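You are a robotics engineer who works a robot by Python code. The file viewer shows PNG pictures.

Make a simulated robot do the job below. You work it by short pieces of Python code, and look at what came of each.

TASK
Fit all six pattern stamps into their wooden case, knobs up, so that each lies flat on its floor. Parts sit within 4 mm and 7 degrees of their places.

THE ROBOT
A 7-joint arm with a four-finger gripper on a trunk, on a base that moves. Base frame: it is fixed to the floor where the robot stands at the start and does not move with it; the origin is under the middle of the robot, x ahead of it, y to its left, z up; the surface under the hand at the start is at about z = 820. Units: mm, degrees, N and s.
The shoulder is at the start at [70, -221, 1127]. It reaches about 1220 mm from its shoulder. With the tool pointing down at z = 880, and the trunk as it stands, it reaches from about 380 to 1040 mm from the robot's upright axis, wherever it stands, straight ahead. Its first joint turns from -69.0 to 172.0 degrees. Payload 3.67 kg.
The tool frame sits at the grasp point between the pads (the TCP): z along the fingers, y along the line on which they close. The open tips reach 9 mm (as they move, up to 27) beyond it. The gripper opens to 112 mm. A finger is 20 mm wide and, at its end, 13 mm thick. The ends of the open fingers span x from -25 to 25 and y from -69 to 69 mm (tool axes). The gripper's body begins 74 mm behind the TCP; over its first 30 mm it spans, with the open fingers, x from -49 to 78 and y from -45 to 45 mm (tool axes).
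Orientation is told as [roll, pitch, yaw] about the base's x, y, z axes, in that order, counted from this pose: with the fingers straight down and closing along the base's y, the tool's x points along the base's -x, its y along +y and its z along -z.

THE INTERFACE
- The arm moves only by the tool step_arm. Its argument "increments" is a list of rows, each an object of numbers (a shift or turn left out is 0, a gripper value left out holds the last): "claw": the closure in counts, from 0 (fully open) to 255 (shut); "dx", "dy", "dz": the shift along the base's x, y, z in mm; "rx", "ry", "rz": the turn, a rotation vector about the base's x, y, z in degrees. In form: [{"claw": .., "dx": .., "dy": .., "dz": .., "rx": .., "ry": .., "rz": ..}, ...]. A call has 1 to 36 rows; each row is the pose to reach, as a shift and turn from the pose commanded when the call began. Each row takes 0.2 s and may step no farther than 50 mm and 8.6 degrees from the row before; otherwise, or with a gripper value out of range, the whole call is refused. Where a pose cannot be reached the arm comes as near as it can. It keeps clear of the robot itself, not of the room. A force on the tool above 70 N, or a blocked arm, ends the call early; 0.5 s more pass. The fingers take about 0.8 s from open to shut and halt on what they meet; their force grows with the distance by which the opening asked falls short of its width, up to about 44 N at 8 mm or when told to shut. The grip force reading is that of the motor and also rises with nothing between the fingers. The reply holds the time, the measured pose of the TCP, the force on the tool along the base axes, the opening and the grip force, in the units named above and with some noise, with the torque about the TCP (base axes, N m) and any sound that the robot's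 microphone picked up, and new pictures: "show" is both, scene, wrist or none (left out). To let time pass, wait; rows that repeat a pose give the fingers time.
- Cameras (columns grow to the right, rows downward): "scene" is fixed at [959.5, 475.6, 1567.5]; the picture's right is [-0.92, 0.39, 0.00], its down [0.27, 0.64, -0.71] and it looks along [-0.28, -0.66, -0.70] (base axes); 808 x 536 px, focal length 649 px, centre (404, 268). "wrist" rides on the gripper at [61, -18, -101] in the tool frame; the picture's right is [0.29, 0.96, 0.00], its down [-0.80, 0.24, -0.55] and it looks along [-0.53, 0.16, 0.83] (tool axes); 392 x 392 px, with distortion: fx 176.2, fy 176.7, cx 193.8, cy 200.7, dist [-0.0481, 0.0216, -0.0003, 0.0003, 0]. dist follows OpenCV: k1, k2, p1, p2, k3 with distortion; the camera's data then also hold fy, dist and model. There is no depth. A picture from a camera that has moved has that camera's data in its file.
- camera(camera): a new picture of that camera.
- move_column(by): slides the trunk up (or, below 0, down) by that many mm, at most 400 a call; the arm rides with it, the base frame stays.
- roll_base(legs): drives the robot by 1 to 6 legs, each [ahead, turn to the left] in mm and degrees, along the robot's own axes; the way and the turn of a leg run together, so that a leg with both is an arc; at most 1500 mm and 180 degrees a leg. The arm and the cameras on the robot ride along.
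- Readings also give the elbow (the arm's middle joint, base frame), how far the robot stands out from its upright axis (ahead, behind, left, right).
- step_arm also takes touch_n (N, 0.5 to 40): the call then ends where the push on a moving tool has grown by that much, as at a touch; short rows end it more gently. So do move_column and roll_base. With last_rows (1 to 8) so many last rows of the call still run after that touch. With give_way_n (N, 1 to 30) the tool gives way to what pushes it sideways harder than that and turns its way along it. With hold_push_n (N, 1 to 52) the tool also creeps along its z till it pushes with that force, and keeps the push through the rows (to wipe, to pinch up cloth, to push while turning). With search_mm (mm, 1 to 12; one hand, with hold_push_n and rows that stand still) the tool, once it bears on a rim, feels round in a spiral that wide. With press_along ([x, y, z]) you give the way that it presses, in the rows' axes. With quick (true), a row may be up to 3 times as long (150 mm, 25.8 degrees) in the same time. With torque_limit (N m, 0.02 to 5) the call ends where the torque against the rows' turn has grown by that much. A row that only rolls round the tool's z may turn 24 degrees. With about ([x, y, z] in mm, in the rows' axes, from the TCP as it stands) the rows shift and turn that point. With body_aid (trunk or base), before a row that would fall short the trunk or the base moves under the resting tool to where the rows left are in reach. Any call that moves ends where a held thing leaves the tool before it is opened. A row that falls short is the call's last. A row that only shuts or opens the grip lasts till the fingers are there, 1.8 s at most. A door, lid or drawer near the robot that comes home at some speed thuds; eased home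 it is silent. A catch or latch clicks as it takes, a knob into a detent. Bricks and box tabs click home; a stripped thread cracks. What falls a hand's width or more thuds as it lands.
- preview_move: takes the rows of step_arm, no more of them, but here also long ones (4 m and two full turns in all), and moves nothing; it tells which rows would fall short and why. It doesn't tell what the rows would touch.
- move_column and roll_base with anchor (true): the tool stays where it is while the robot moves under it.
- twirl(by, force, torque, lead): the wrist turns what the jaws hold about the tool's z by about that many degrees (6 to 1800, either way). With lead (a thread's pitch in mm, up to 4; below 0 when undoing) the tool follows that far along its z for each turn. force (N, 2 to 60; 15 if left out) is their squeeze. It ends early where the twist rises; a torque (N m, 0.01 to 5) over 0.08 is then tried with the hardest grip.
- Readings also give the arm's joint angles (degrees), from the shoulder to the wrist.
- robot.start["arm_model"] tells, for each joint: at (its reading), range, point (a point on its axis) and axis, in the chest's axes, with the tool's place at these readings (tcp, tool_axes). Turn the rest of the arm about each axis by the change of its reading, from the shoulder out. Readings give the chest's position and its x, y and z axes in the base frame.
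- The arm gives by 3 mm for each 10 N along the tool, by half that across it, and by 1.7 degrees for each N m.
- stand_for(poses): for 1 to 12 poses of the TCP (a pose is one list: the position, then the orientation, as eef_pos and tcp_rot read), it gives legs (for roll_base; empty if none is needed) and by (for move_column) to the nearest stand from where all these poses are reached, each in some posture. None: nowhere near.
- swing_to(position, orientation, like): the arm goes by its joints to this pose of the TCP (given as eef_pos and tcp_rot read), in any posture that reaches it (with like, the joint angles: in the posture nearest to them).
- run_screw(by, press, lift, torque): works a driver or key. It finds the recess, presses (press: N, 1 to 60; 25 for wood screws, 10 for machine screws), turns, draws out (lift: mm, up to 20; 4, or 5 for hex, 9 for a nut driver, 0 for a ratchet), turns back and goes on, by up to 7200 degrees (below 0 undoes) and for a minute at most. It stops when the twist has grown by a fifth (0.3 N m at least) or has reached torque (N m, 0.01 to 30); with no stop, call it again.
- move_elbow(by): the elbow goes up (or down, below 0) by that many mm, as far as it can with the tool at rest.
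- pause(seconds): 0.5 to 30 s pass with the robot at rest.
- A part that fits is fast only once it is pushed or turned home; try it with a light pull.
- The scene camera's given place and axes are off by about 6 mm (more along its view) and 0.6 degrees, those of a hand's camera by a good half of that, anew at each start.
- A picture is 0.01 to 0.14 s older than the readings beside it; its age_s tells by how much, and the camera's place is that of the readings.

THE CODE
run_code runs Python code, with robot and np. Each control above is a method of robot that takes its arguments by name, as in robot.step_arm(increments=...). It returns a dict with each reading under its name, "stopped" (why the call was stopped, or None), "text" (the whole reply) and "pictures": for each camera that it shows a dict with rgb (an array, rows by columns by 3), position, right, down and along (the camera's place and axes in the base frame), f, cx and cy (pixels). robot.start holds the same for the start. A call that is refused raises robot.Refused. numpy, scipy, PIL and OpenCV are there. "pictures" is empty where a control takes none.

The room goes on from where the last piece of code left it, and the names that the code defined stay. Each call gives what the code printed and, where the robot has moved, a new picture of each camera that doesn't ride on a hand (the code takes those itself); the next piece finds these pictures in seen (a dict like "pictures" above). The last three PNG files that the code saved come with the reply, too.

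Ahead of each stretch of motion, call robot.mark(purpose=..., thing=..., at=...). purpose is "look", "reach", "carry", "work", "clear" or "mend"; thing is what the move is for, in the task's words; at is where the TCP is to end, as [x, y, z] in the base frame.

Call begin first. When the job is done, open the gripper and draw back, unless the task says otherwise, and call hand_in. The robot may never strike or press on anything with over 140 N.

Request:
begin()

```text
The code runs in /workdir/runs/start0.
t: 0.0
eef_pos: [631.7, 72.2, 1150.3]
tcp_rot: [0.0, 0.0, 0.0]
contact_force: [-0.3, -0.1, 0.1]
ft_torque: [0.04, 0.0, -0.02]
width: 112.0
grasp_force: 0.1
joint angles: [162.4, -9.6, 25.8, 103.2, 0.7, -56.9, 27.0]
elbow: [254.3, -119.6, 1604.8]
trunk travel left (down, up): [-575.0, 265.0]
robot x, y, heading: [-1.1, -1.6, -0.0]
stands out: [699.0, 280.0, 300.0, 300.0]
chest position: [-1.3, 0.7, 1126.9]
chest axes: [[1.0, 0.0, -0.0001], [0.0, 1.0, 0.0001], [0.0001, -0.0001, 1.0]]
at 0 s; pictures: scene
```

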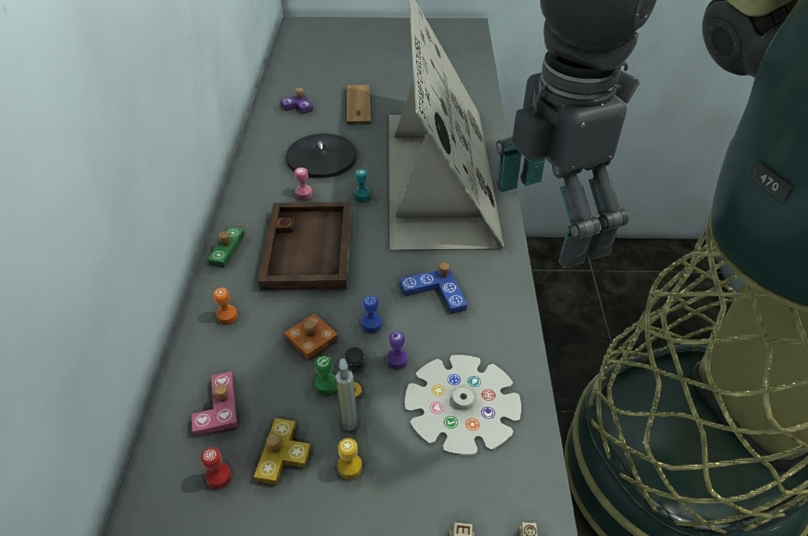

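```python
from PIL import Image
import cv2
print(robot.start.keys())
for k,v in robot.start.items():
    if k not in('pictures',): print(k, v)
s=robot.camera(camera='scene')
print(s.keys())
p=s['pictures']['scene']
print({k:v for k,v in p.items() if k!='rgb'})
S0=p
im=Image.fromarray(p['rgb'])
im.crop((170,60,530,320)).resize((1440,1040),Image.LANCZOS).save('a.png')
im.crop((170,260,530,520)).resize((1440,1040),Image.LANCZOS).save('b.png')
w=robot.camera(camera='wrist')['pictures']['wrist']
print({k:v for k,v in w.items() if k!='rgb'})
Image.fromarray(w['rgb']).resize((980,980),Image.LANCZOS).save('c.png')
```

```text
dict_keys(['stopped', 'text', 't', 'eef_pos', 'tcp_rot', 'contact_force', 'ft_torque', 'width', 'grasp_force', 'joint angles', 'elbow', 'trunk travel left (down, up)', 'robot x, y, heading', 'stands out', 'chest position', 'chest axes', 'pictures', 'arm_model'])
stopped None
text t: 0.0
eef_pos: [631.7, 72.2, 1150.3]
tcp_rot: [0.0, 0.0, 0.0]
contact_force: [-0.3, -0.1, 0.1]
ft_torque: [0.04, 0.0, -0.02]
width: 112.0
grasp_force: 0.1
joint angles: [162.4, -9.6, 25.8, 103.2, 0.7, -56.9, 27.0]
elbow: [254.3, -119.6, 1604.8]
trunk travel left (down, up): [-575.0, 265.0]
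robot x, y, heading: [-1.1, -1.6, -0.0]
stands out: [699.0, 280.0, 300.0, 300.0]
chest position: [-1.3, 0.7, 1126.9]
chest axes: [[1.0, 0.0, -0.0001], [0.0, 1.0, 0.0001], [0.0001, -0.0001, 1.0]]
t 0.0
eef_pos [631.7, 72.2, 1150.3]
tcp_rot [0.0, 0.0, 0.0]
contact_force [-0.3, -0.1, 0.1]
ft_torque [0.04, 0.0, -0.02]
width 112.0
grasp_force 0.1
joint angles [162.4, -9.6, 25.8, 103.2, 0.7, -56.9, 27.0]
elbow [254.3, -119.6, 1604.8]
trunk travel left (down, up) [-575.0, 265.0]
robot x, y, heading [-1.1, -1.6, -0.0]
stands out [699.0, 280.0, 300.0, 300.0]
chest position [-1.3, 0.7, 1126.9]
chest axes [[1.0, 0.0, -0.0001], [0.0, 1.0, 0.0001], [0.0001, -0.0001, 1.0]]
arm_model {'at': [162.36, -9.56, 25.76, 103.16, 0.74, -56.86, 26.95], 'range': [[-66.0, 170.0], [-23.0, 147.0], [-147.0, 147.0], [2.0, 144.0], [-164.0, 164.0], [-115.0, 115.0], [-172.0, 172.0]], 'point': [[69.8, -136.0, 0.1], [69.8, -221.3, 0.1], [116.4, -195.4, 146.7], [255.8, -119.3, 476.3], [388.0, -51.5, 423.0], [631.7, 72.3, 244.6], [631.7, 72.3, 189.6]], 'axis': [[0.0, -1.0, 0.0001], [0.953, 0.0, -0.3029], [0.2987, 0.1661, 0.9398], [-0.4594, 0.8881, -0.011], [0.7465, 0.3794, -0.5466], [0.4532, -0.8914, 0.0001], [0.0002, -0.0001, -1.0]], 'slides': [False, False, False, False, False, False, False], 'tcp': [631.7, 72.3, 23.1], 'tool_axes': [[-1.0, 0.0001, -0.0002], [0.0001, 1.0, -0.0001], [0.0002, -0.0001, -1.0]]}
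dict_keys(['stopped', 'text', 'taken', 'pictures'])
{'position': array([ 959.5,  475.6, 1567.5]), 'right': array([-0.9209,  0.3899,  0.    ]), 'down': array([ 0.2728,  0.6442, -0.7145]), 'along': array([-0.2786, -0.658 , -0.6996]), 'f': 648.7, 'cx': 404.0, 'cy': 268.0, 'age_s': 0.038}
{'position': array([ 571.5,   52.6, 1250.4]), 'right': array([-2.890e-01,  9.573e-01,  2.000e-04]), 'down': array([0.7978, 0.2406, 0.5528]), 'along': array([ 0.5292,  0.1599, -0.8333]), 'f': 176.2, 'cx': 193.8, 'cy': 200.7, 'fy': 176.7, 'dist': array([-0.0481,  0.0216, -0.0003,  0.0003,  0.    ]), 'model': 'radial', 'age_s': 0.028}
at 0 s; pictures: a.png, b.png, c.png
```

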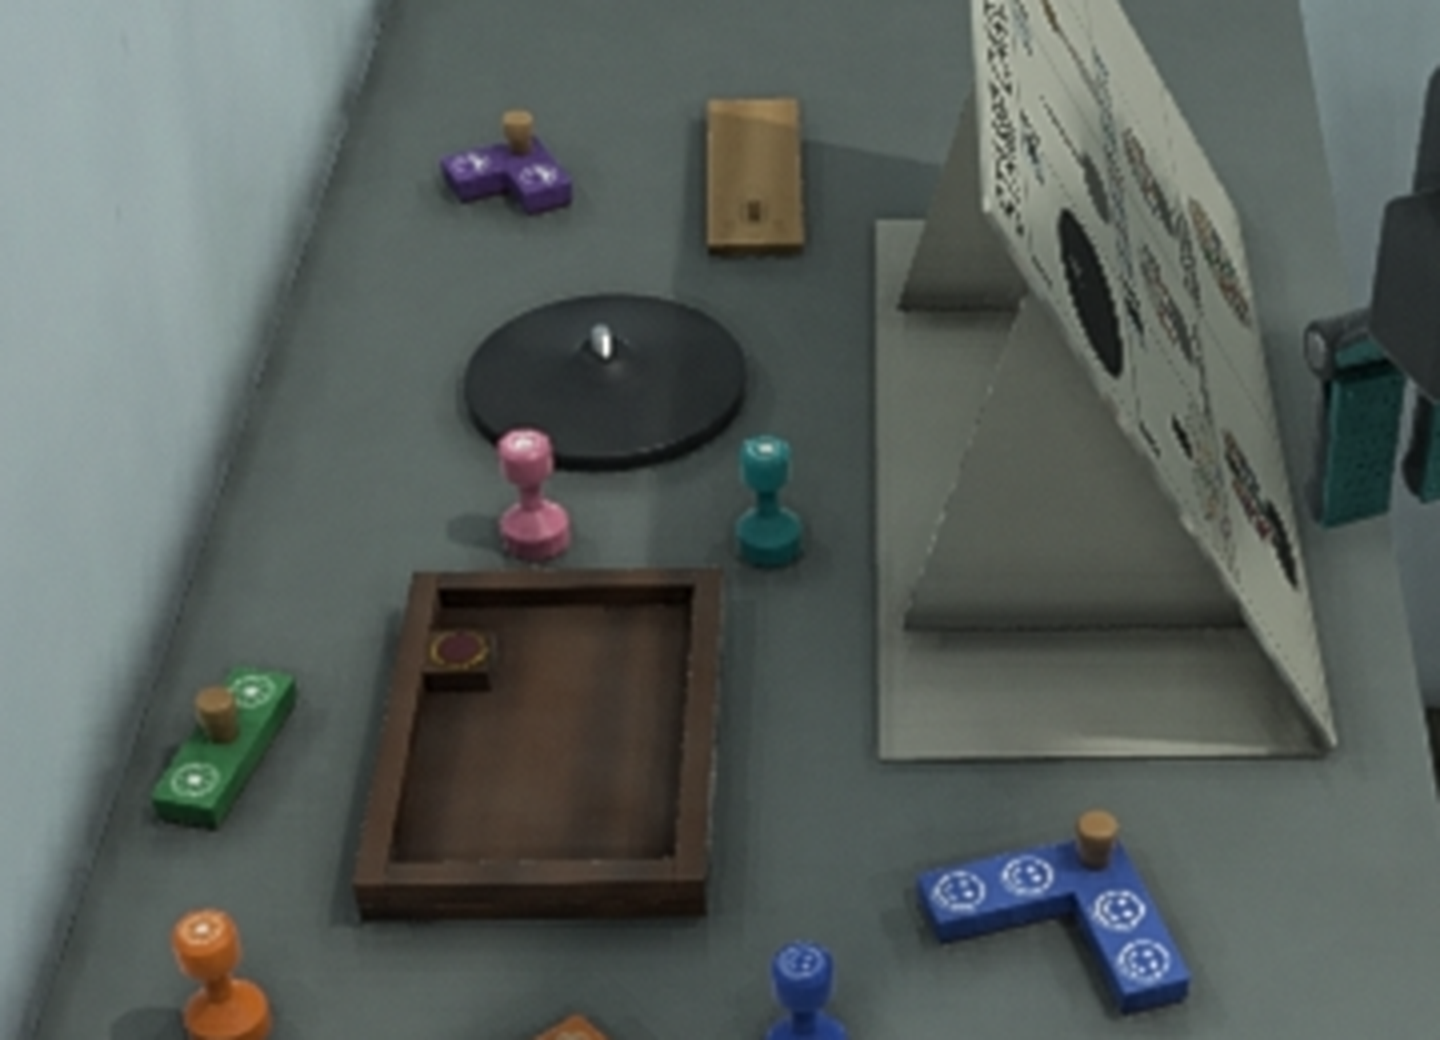

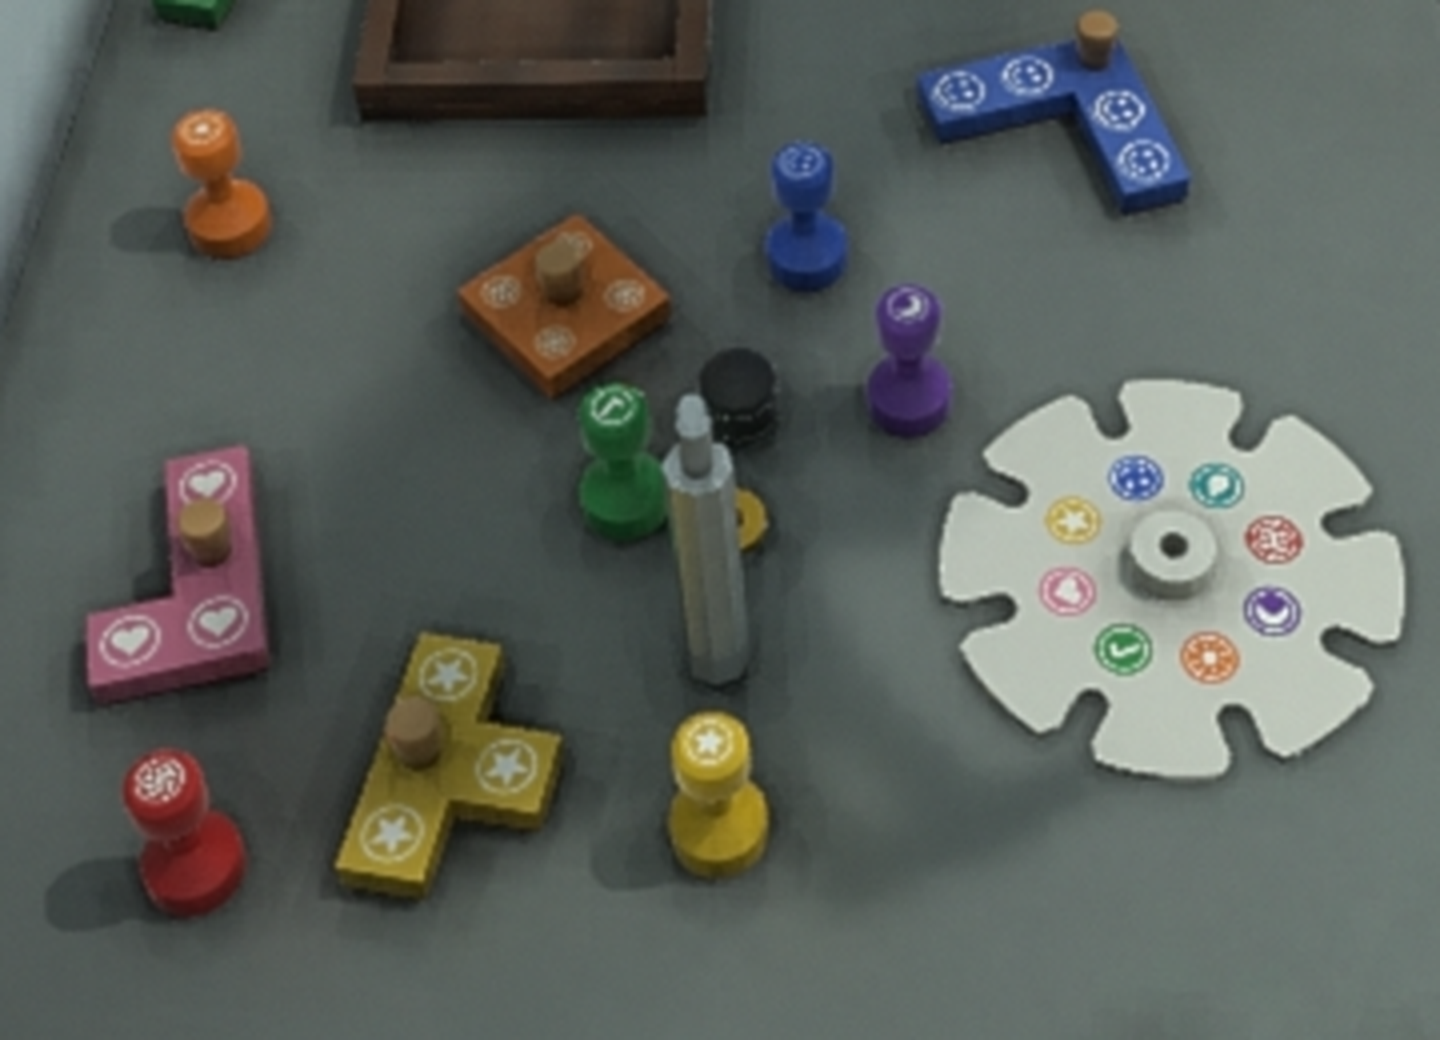

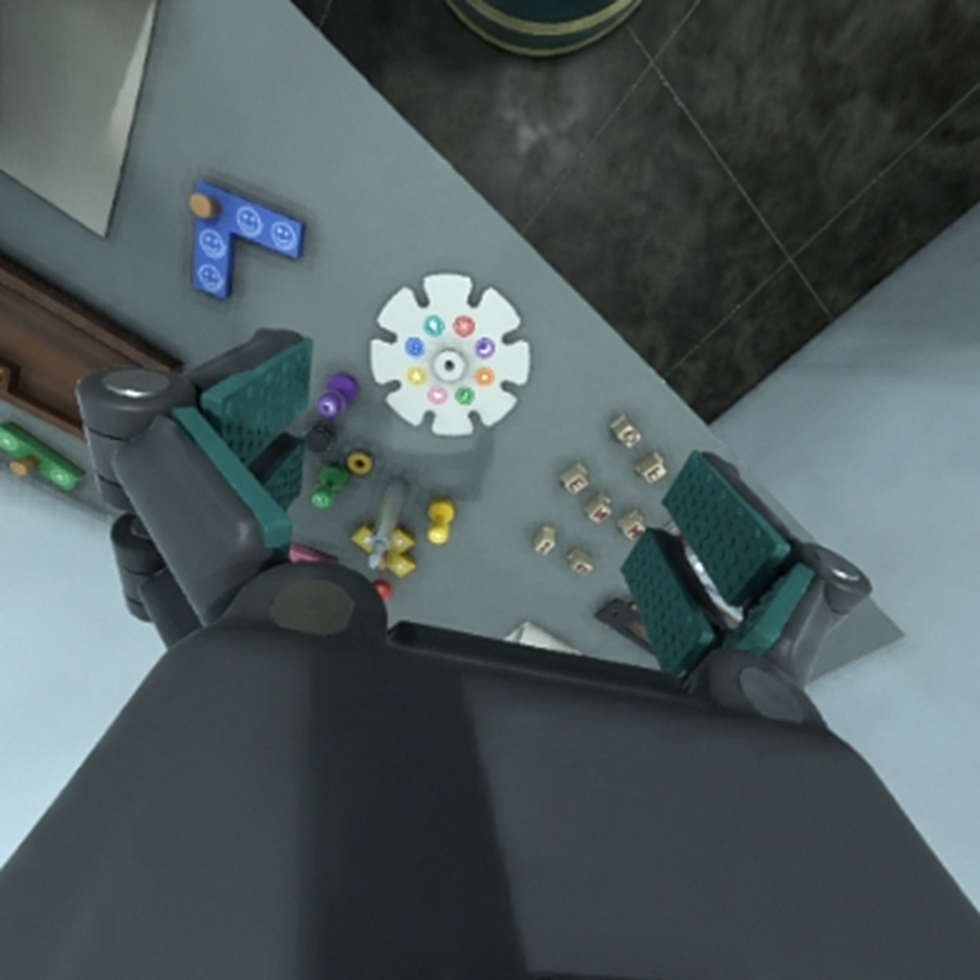

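```python
def avg(cam,n=8):
    ps=[robot.camera(camera=cam)['pictures'][cam] for i in range(n)]
    q=dict(ps[-1]); q['rgb']=np.mean([x['rgb'].astype(float) for x in ps],0)
    return q
def proj(c,P):
    P=np.asarray(P,float); d=P-c['position']
    x=d@c['right']; y=d@c['down']; z=d@c['along']
    x=x/z;y=y/z
    if 'dist' in c:
        k1,k2,p1,p2,k3=c['dist']; r2=x*x+y*y; f=1+k1*r2+k2*r2*r2+k3*r2**3
        x,y=x*f+2*p1*x*y+p2*(r2+2*x*x), y*f+p1*(r2+2*y*y)+2*p2*x*y
    return np.stack([c['cx']+c['f']*x,c['cy']+c.get('fy',c['f'])*y],-1)
def ray(c,uv):
    uv=np.asarray(uv,float)
    x=(uv[...,0]-c['cx'])/c['f']; y=(uv[...,1]-c['cy'])/c.get('fy',c['f'])
    if 'dist' in c:
        k1,k2,p1,p2,k3=c['dist']; x0,y0=x.copy(),y.copy()
        for i in range(20):
            r2=x*x+y*y; f=1+k1*r2+k2*r2*r2+k3*r2**3
            x,y=(x0-2*p1*x*y-p2*(r2+2*x*x))/f,(y0-p1*(r2+2*y*y)-2*p2*x*y)/f
    return x[...,None]*c['right']+y[...,None]*c['down']+c['along']
def back(c,uv,z):
    d=ray(c,uv); t=(z-c['position'][2])/d[...,2]
    return c['position']+d*t[...,None]
def ortho(c,x0,x1,y0,y1,z,s=3,grid=50,gam=1.0):
    # image right = +x ; up = +y
    xs=x0+(np.arange(int((x1-x0)*s))+.5)/s; ys=y1-(np.arange(int((y1-y0)*s))+.5)/s
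    X,Y=np.meshgrid(xs,ys); uv=proj(c,np.stack([X,Y,np.full_like(X,z)],-1)).astype(np.float32)
    im=cv2.remap(np.asarray(c['rgb'],np.float32),uv[...,0],uv[...,1],cv2.INTER_CUBIC)
    im=(255*(np.clip(im,0,255)/255)**gam).astype(np.uint8).copy()
    if grid:
        for x in range(int(np.ceil(x0/grid))*grid,int(x1),grid):
            u=int((x-x0)*s); cv2.line(im,(u,0),(u,12),(255,255,0),1); cv2.putText(im,str(x),(u+2,24),0,.45,(255,255,0),1)
            for y in range(int(np.ceil(y0/grid))*grid,int(y1),grid):
                cv2.drawMarker(im,(u,int((y1-y)*s)),(255,255,0),cv2.MARKER_CROSS,6,1)
        for y in range(int(np.ceil(y0/grid))*grid,int(y1),grid):
            v=int((y1-y)*s); cv2.putText(im,str(y),(2,v+4),0,.45,(255,255,0),1)
    return im
def save(im,n): Image.fromarray(np.clip(im,0,255).astype(np.uint8)).save(n)
S0=avg('scene',12); W0=avg('wrist',8)
save(ortho(S0,350,1100,-700,300,820,1.4,gam=.8),'a.png')
save(ortho(W0,350,1100,-700,300,820,1.4,gam=.8),'b.png')
def crop(c,u0,v0,u1,v1,k,gam=.8):
    im=np.asarray(c['rgb'],np.float32)[v0:v1,u0:u1]
    im=cv2.resize(im,None,fx=k,fy=k,interpolation=cv2.INTER_CUBIC)
    return (255*(np.clip(im,0,255)/255)**gam).astype(np.uint8)
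save(crop(S0,250,190,370,300,10,.65),'c.png')
```

```text
at 0 s; pictures: a.png, b.png, c.png
```

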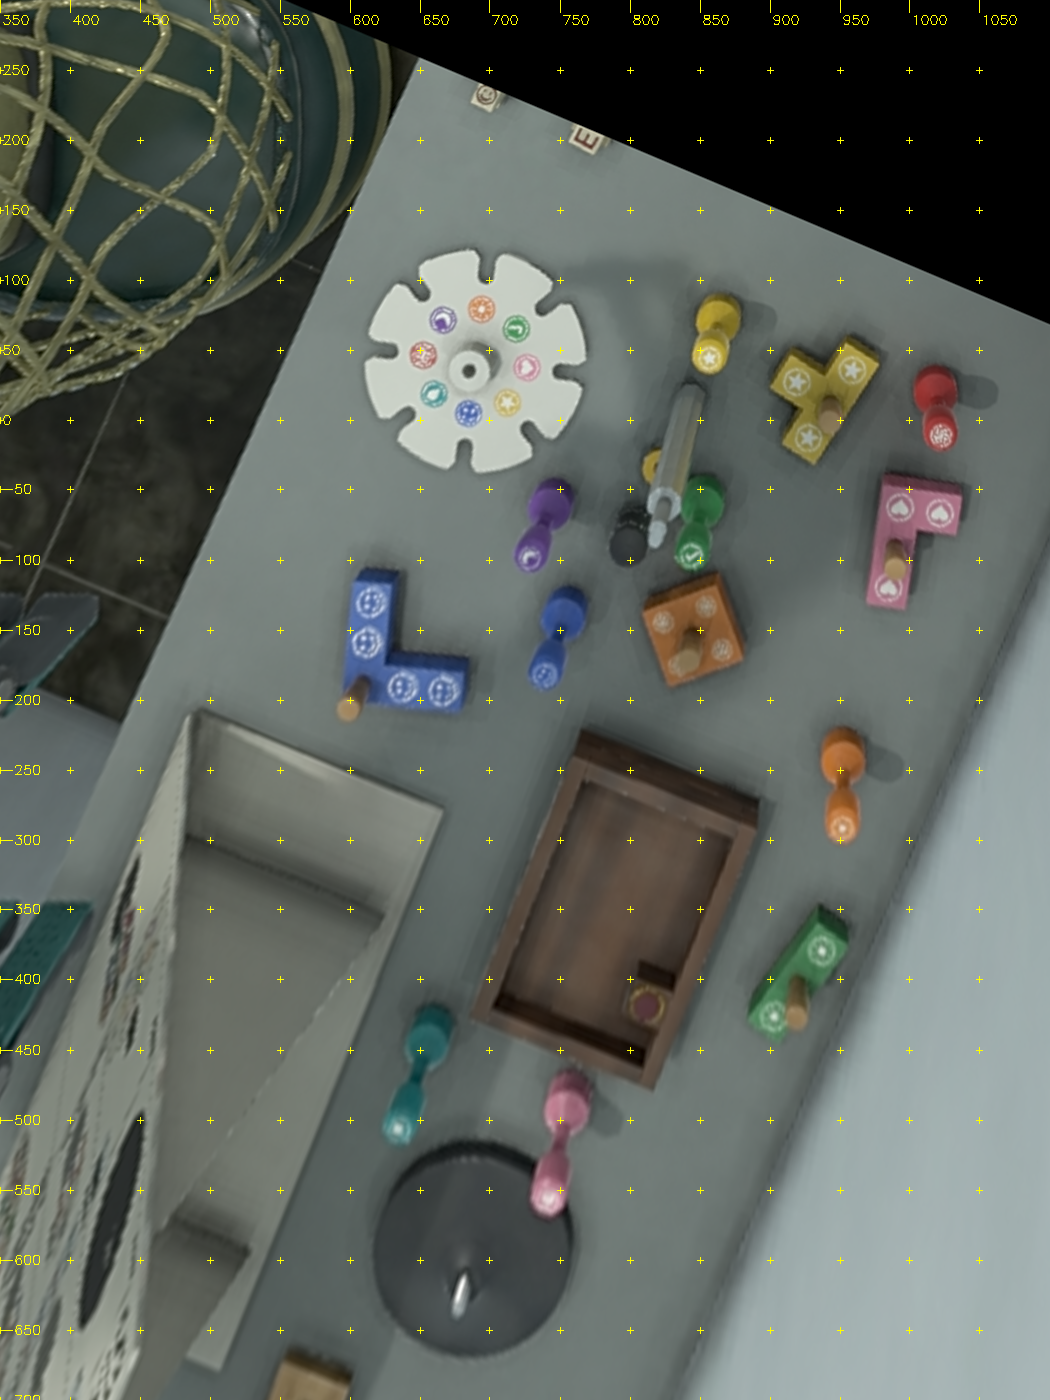

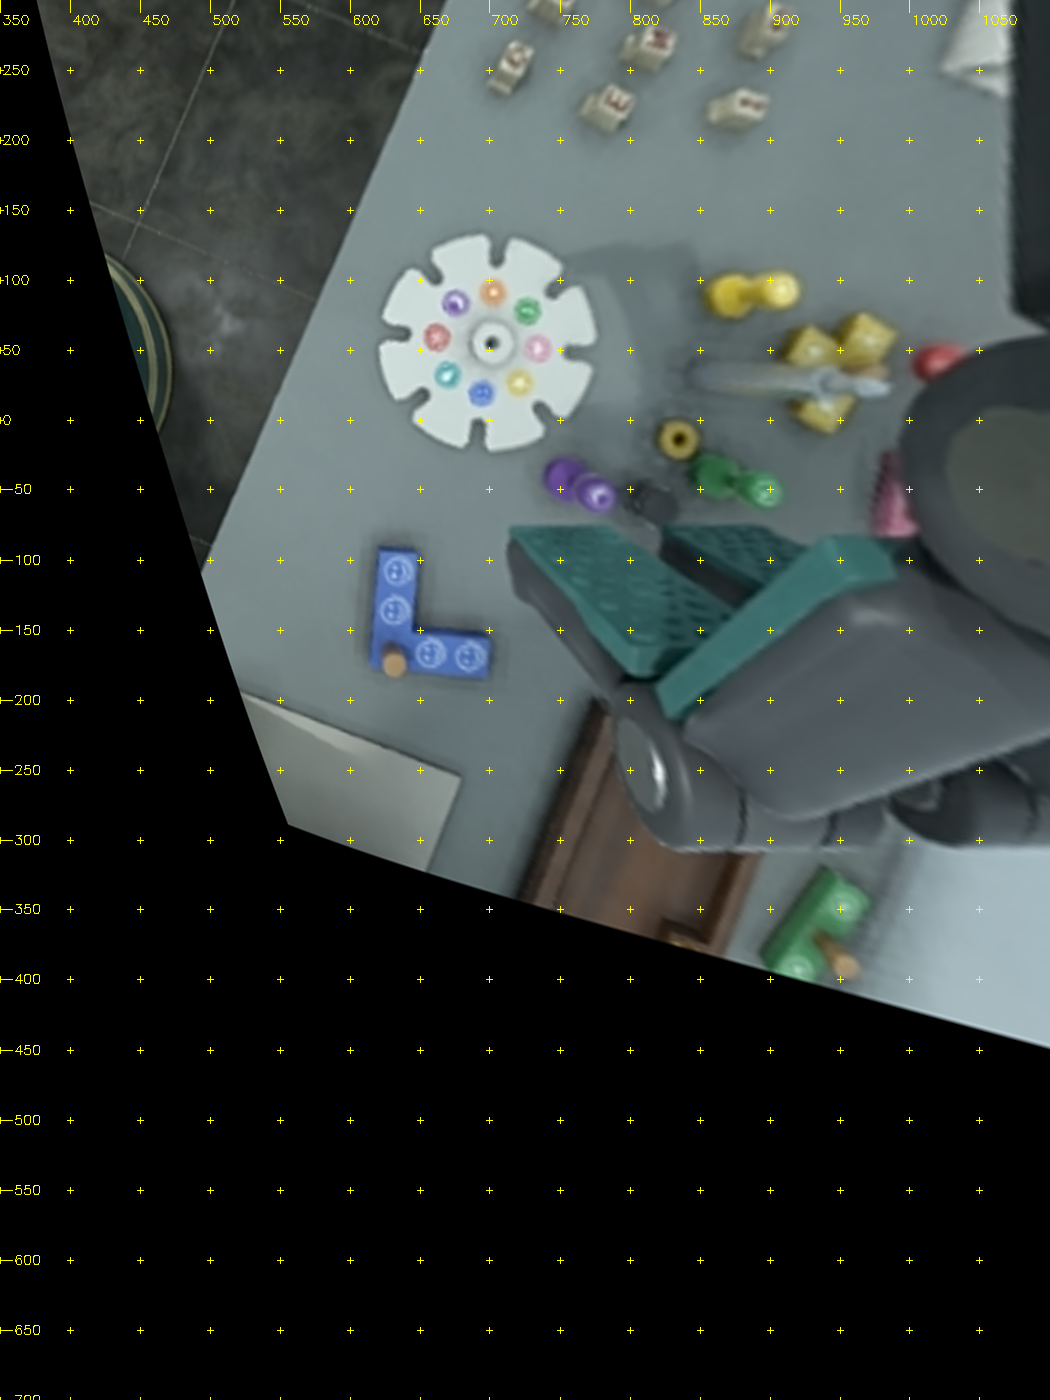

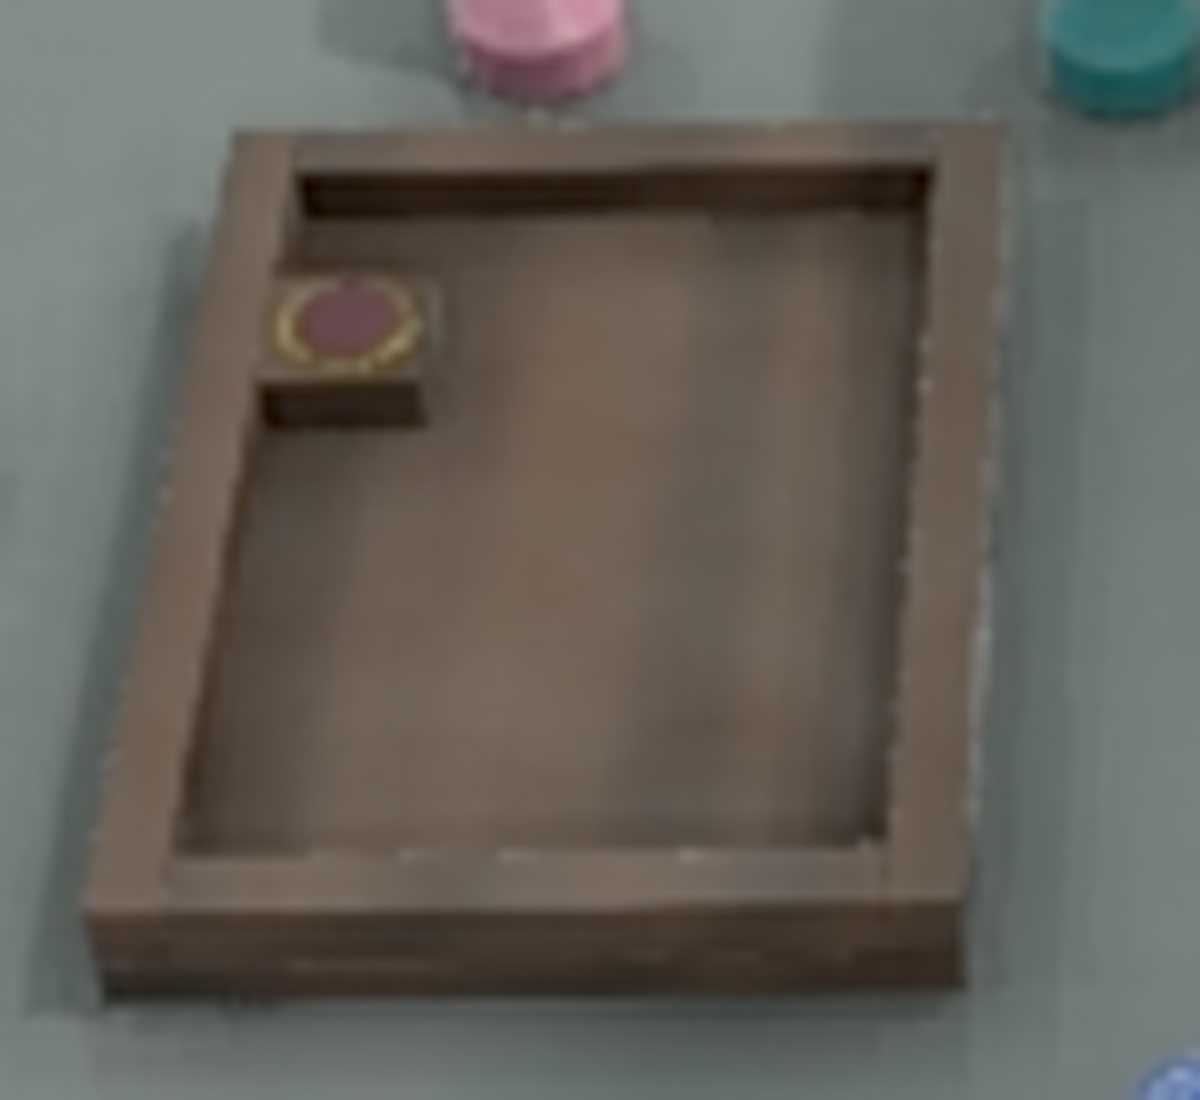

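```python
import itertools
# grid as seen in the scene picture: r down (toward camera), c to the right (toward robot)
shapes={'blue':([(0,0),(0,1),(0,2),(1,0),(2,0)],(0,0)),
'pink':([(0,1),(1,1),(2,1),(2,0)],(1,1)),
'yellow':([(0,0),(1,0),(2,0),(1,1)],(1,0)),
'orange':([(0,0),(0,1),(1,0),(1,1)],(.5,.5)),
'green':([(0,0),(1,0),(2,0)],(1,0)),
'purple':([(0,0),(0,1),(1,0)],(0,0))}
def rots(cells,k):
    out=[];seen_=set()
    for q in range(4):
        mr=min(r for r,c in cells);mc=min(c for r,c in cells)
        cs=tuple(sorted((r-mr,c-mc) for r,c in cells)); kk=(k[0]-mr,k[1]-mc)
        if cs not in seen_: seen_.add(cs); out.append((cs,kk,q))
        cells=[(-c,r) for r,c in cells]; k=(-k[1],k[0])
    return out
sols=[]
def solve(free,left,acc):
    if not left: sols.append(dict(acc)); return
    t=min(free)
    for n in left:
        for cs,k,q in rots(*shapes[n]):
            o=(t[0]-cs[0][0],t[1]-cs[0][1]); pl={(r+o[0],c+o[1]) for r,c in cs}
            if pl<=free: solve(free-pl,[x for x in left if x!=n],acc+[(n,(pl,(k[0]+o[0],k[1]+o[1]),q))])
solve({(r,c) for r in range(6) for c in range(4)}-{(1,0)},list(shapes),[])
print(len(sols))
for s_ in sols:
    g=[['#']*4 for r in range(6)]
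    for n,(pl,k,q) in s_.items():
        ch={'pink':'k','purple':'p'}.get(n,n[0])
        for r,c in pl: g[r][c]=ch.upper() if (r,c)==k else ch
    print('\n'.join(' '.join(x) for x in g)); 
    ks=[v[1] for v in s_.values()]
    print(sorted(round(np.hypot(a[0]-b[0],a[1]-b[1]),2) for a,b in itertools.combinations(ks,2))[:4]);print()
save(ortho(S0,660,1020,-480,-180,842,3.5,gam=.65),'a.png')
save(np.hstack([crop(S0,270,78,325,125,12),crop(S0,200,220,255,267,12)]),'b.png')
save(crop(S0,480,60,660,280,5),'c.png')
```

```text
1
g G g p
# y p P
y Y o o
b y o o
b k K k
B b b k
[np.float64(1.58), np.float64(1.58), np.float64(1.58), np.float64(2.0)]
at 0 s; pictures: a.png, b.png, c.png
```

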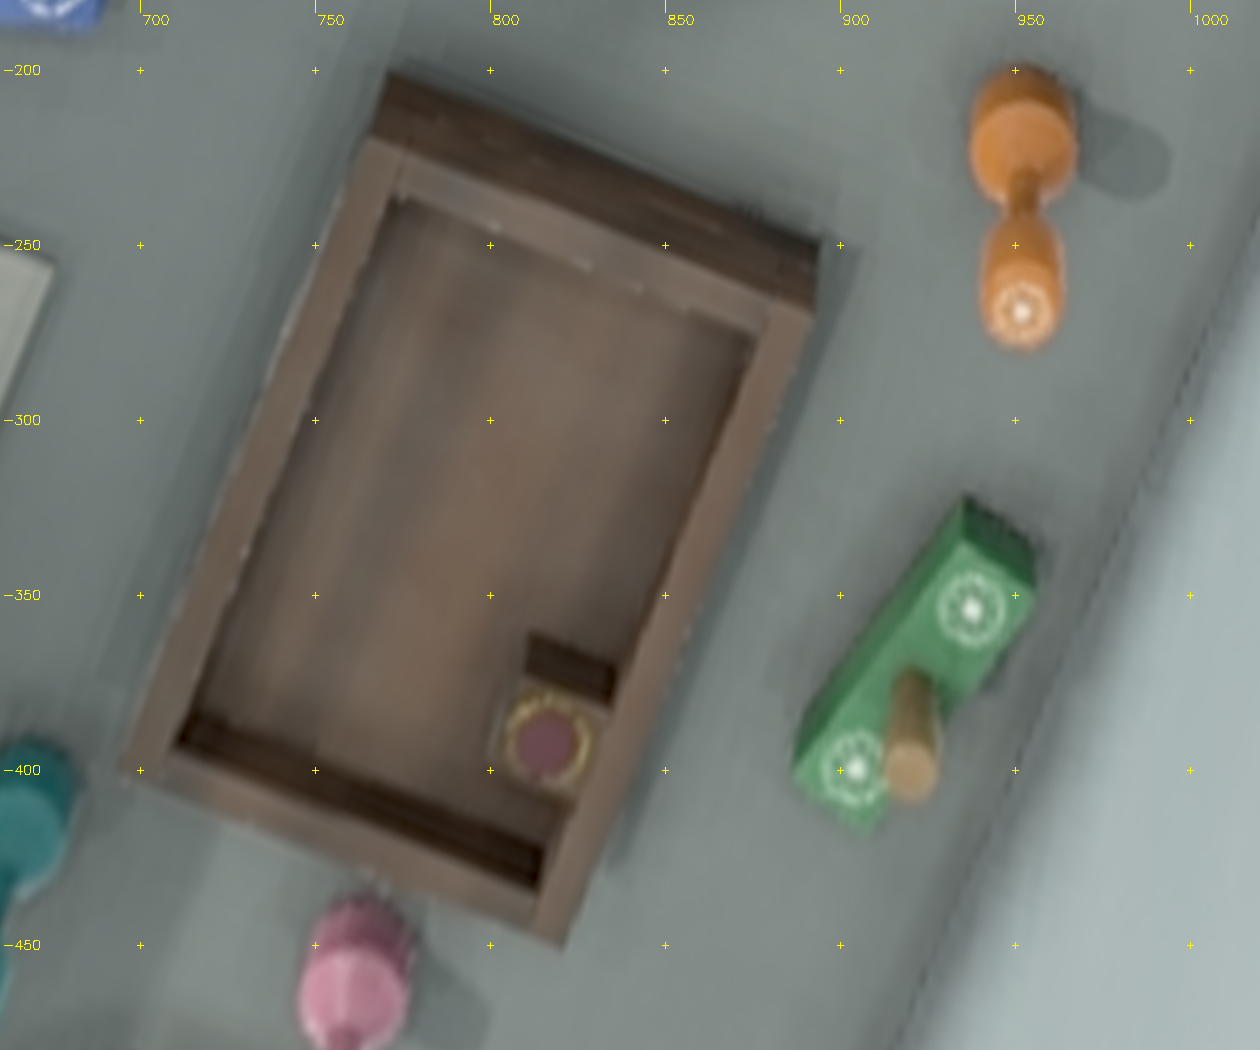

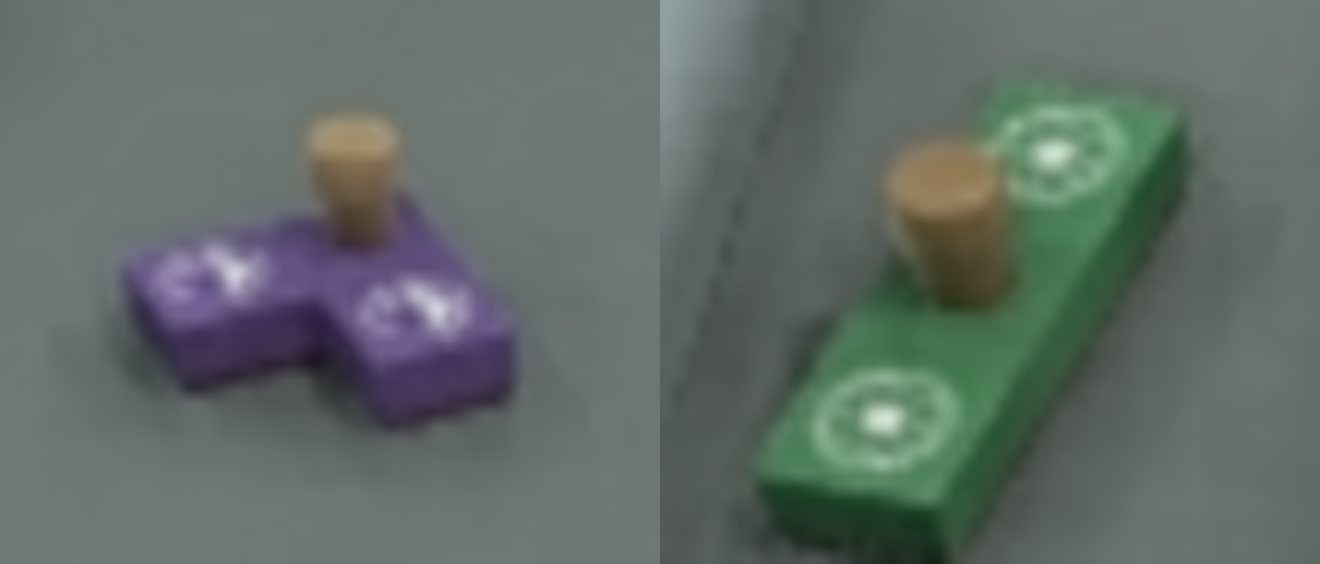

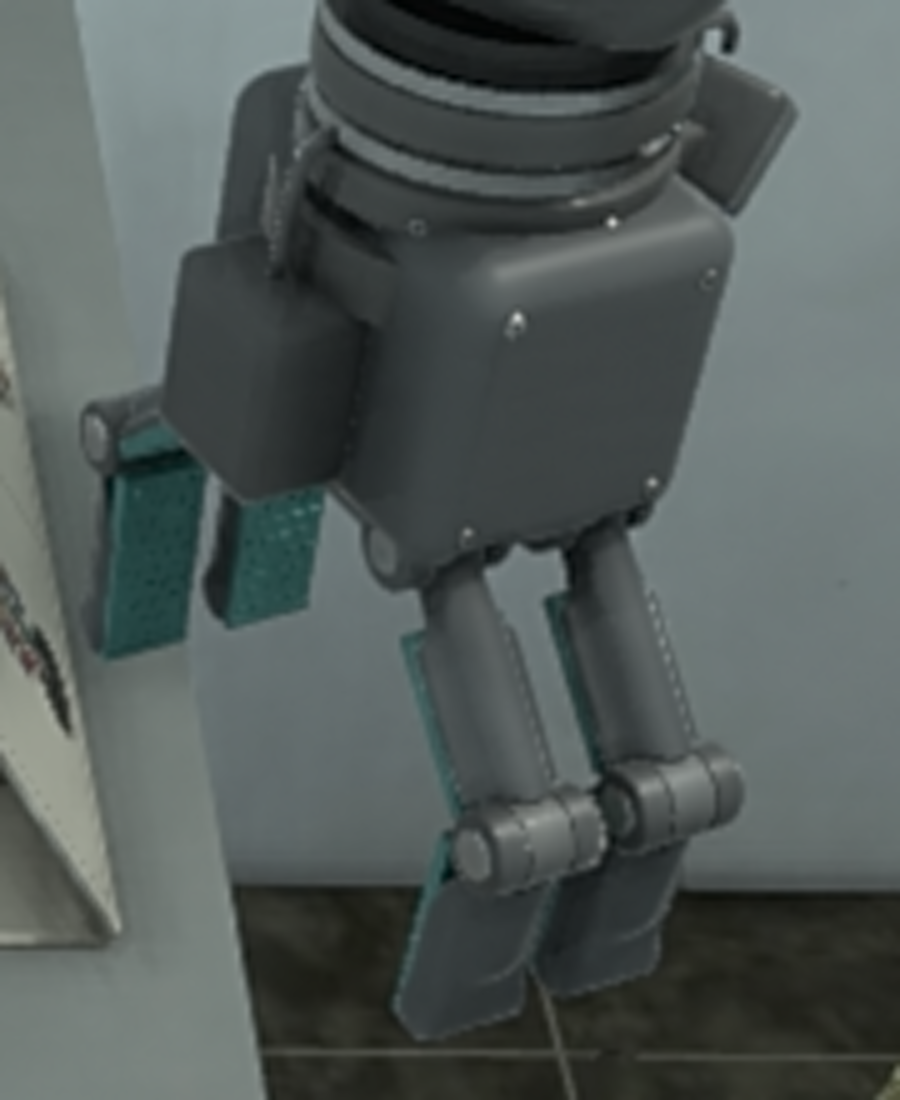

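```python
def cropg(c,u0,v0,u1,v1,k,gam=.8,step=10,over=None):
    im=crop(c,u0,v0,u1,v1,k,gam).copy()
    for u in range((u0//step+1)*step,u1,step):
        x=int((u-u0+.5)*k); cv2.line(im,(x,0),(x,8),(255,255,0),1); cv2.putText(im,str(u),(x-12,20),0,.4,(255,255,0),1)
        for v in range((v0//step+1)*step,v1,step): cv2.circle(im,(x,int((v-v0+.5)*k)),1,(255,255,0),-1)
    for v in range((v0//step+1)*step,v1,step):
        y=int((v-v0+.5)*k); cv2.putText(im,str(v),(0,y+4),0,.4,(255,255,0),1)
    if over is not None:
        for L in over:
            q=((proj(c,L)-[u0,v0]+.5)*k-.5)
            if len(q)==1: cv2.drawMarker(im,tuple(int(round(t)) for t in q[0]),(255,0,0),cv2.MARKER_CROSS,10,1)
            else: cv2.polylines(im,[np.round(q*16).astype(np.int32)],False,(255,0,0),1,cv2.LINE_AA,4)
    return im
from scipy.spatial.transform import Rotation as Rot
R0=np.diag([-1.,1,-1])
def toolR(rpy): return Rot.from_euler('xyz',rpy,degrees=True).as_matrix()@R0
def pads(p,rpy,w=112,tip=9):
    R=toolR(rpy);out=[]
    for sy in(-1,1):
        for sx in(-1,1):
            L=np.array([[5*sx,sy*w/2,tip-35],[5*sx,sy*w/2,tip],[25*sx,sy*w/2,tip],[25*sx,sy*w/2,tip-35]])
            out.append(L@R.T+p)
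    return out
P0=np.array([631.7,72.2,1150.3])
save(cropg(S0,490,120,640,275,8,over=pads(P0,[0,0,0])),'a.png')
save(cropg(W0,20,120,360,290,4,over=pads(P0,[0,0,0]),step=20),'b.png')
save(cropg(S0,90,0,330,536,2,step=40,gam=1),'c.png')
```

```text
at 0 s; pictures: a.png, b.png, c.png
```

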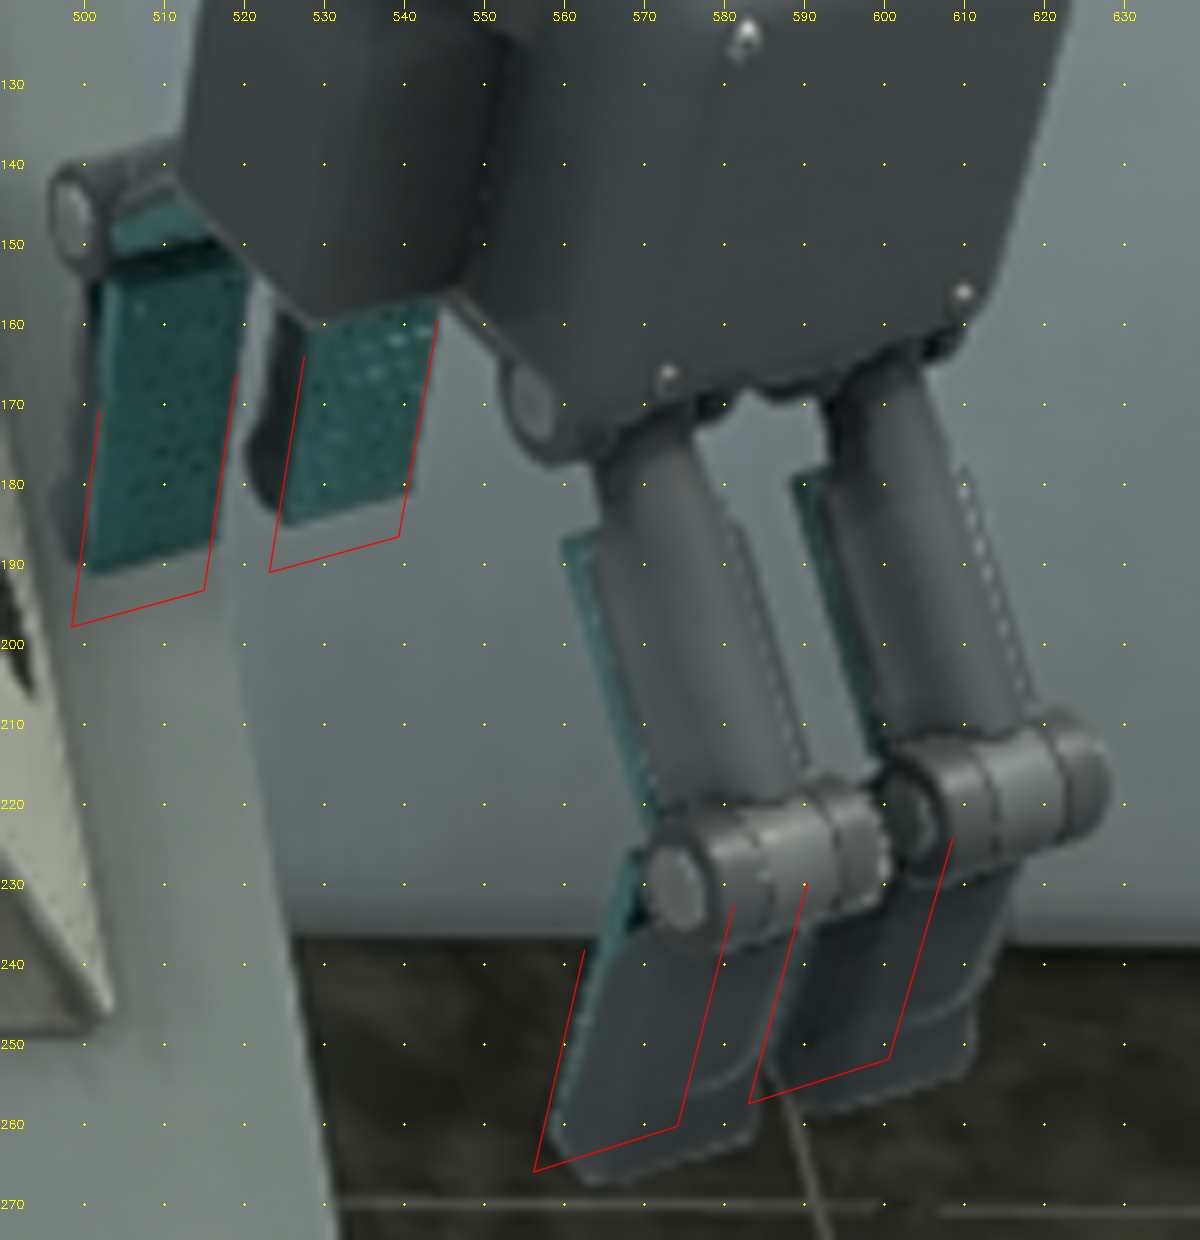

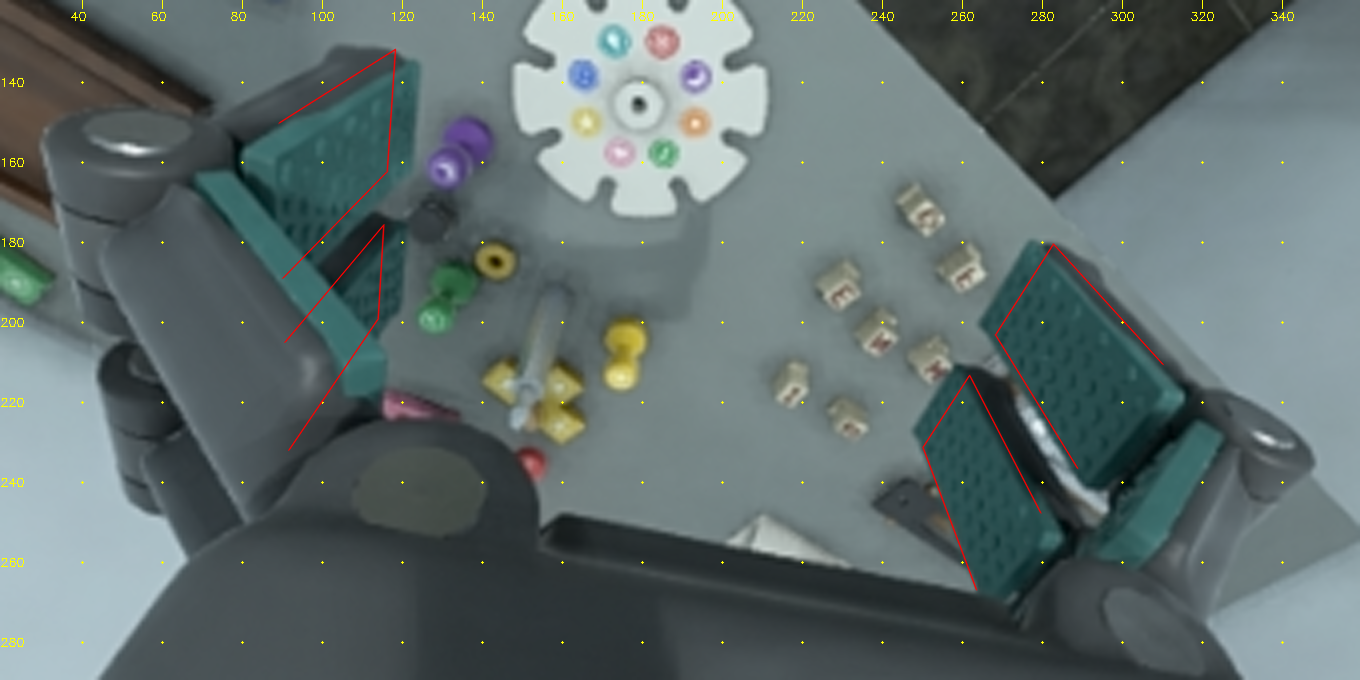

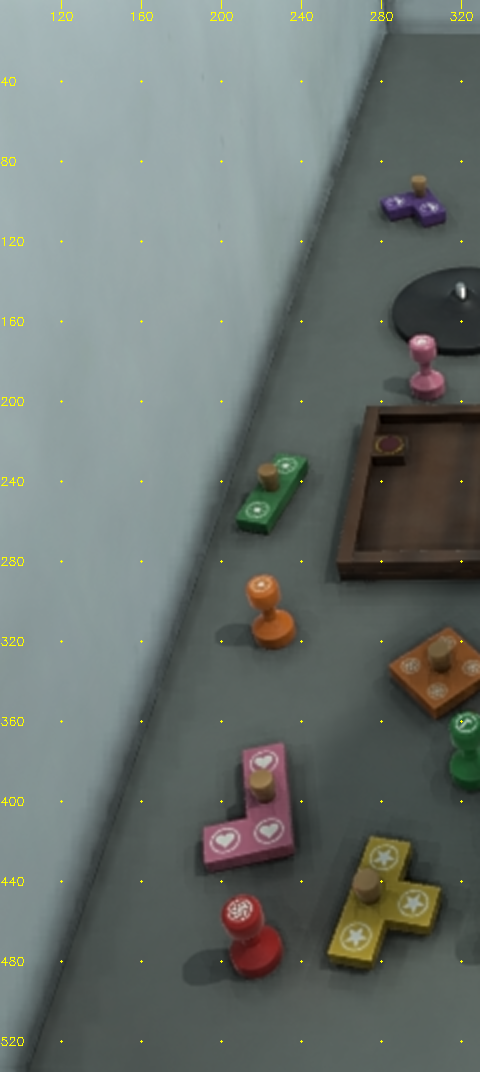

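```python
save(cropg(S0,250,0,330,60,14,step=10,gam=1),'a.png')
save(cropg(S0,395,345,530,465,9,step=10,gam=1),'b.png')
save(cropg(W0,60,60,220,200,8,step=10,gam=1),'c.png')
for uv,z in [((528,236.3),0),((640,237.5),0),((283,17),820),((490,18),820),((104,530),820),((578,535),820),((200,256),820)]:
    print(uv,back(S0,uv,z).round(1))
```

```text
(528, 236.3) [-144.1 -974.6    0. ]
(640, 237.5) [-514.9 -810.5    0. ]
(283, 17) [  584.3 -1255.6   820. ]
(490, 18) [   68.3 -1030.1   820. ]
(104, 530) [1154.3   38.3  820. ]
(578, 535) [648.6 258.7 820. ]
(200, 256) [ 966.  -387.5  820. ]
at 0 s; pictures: a.png, b.png, c.png
```

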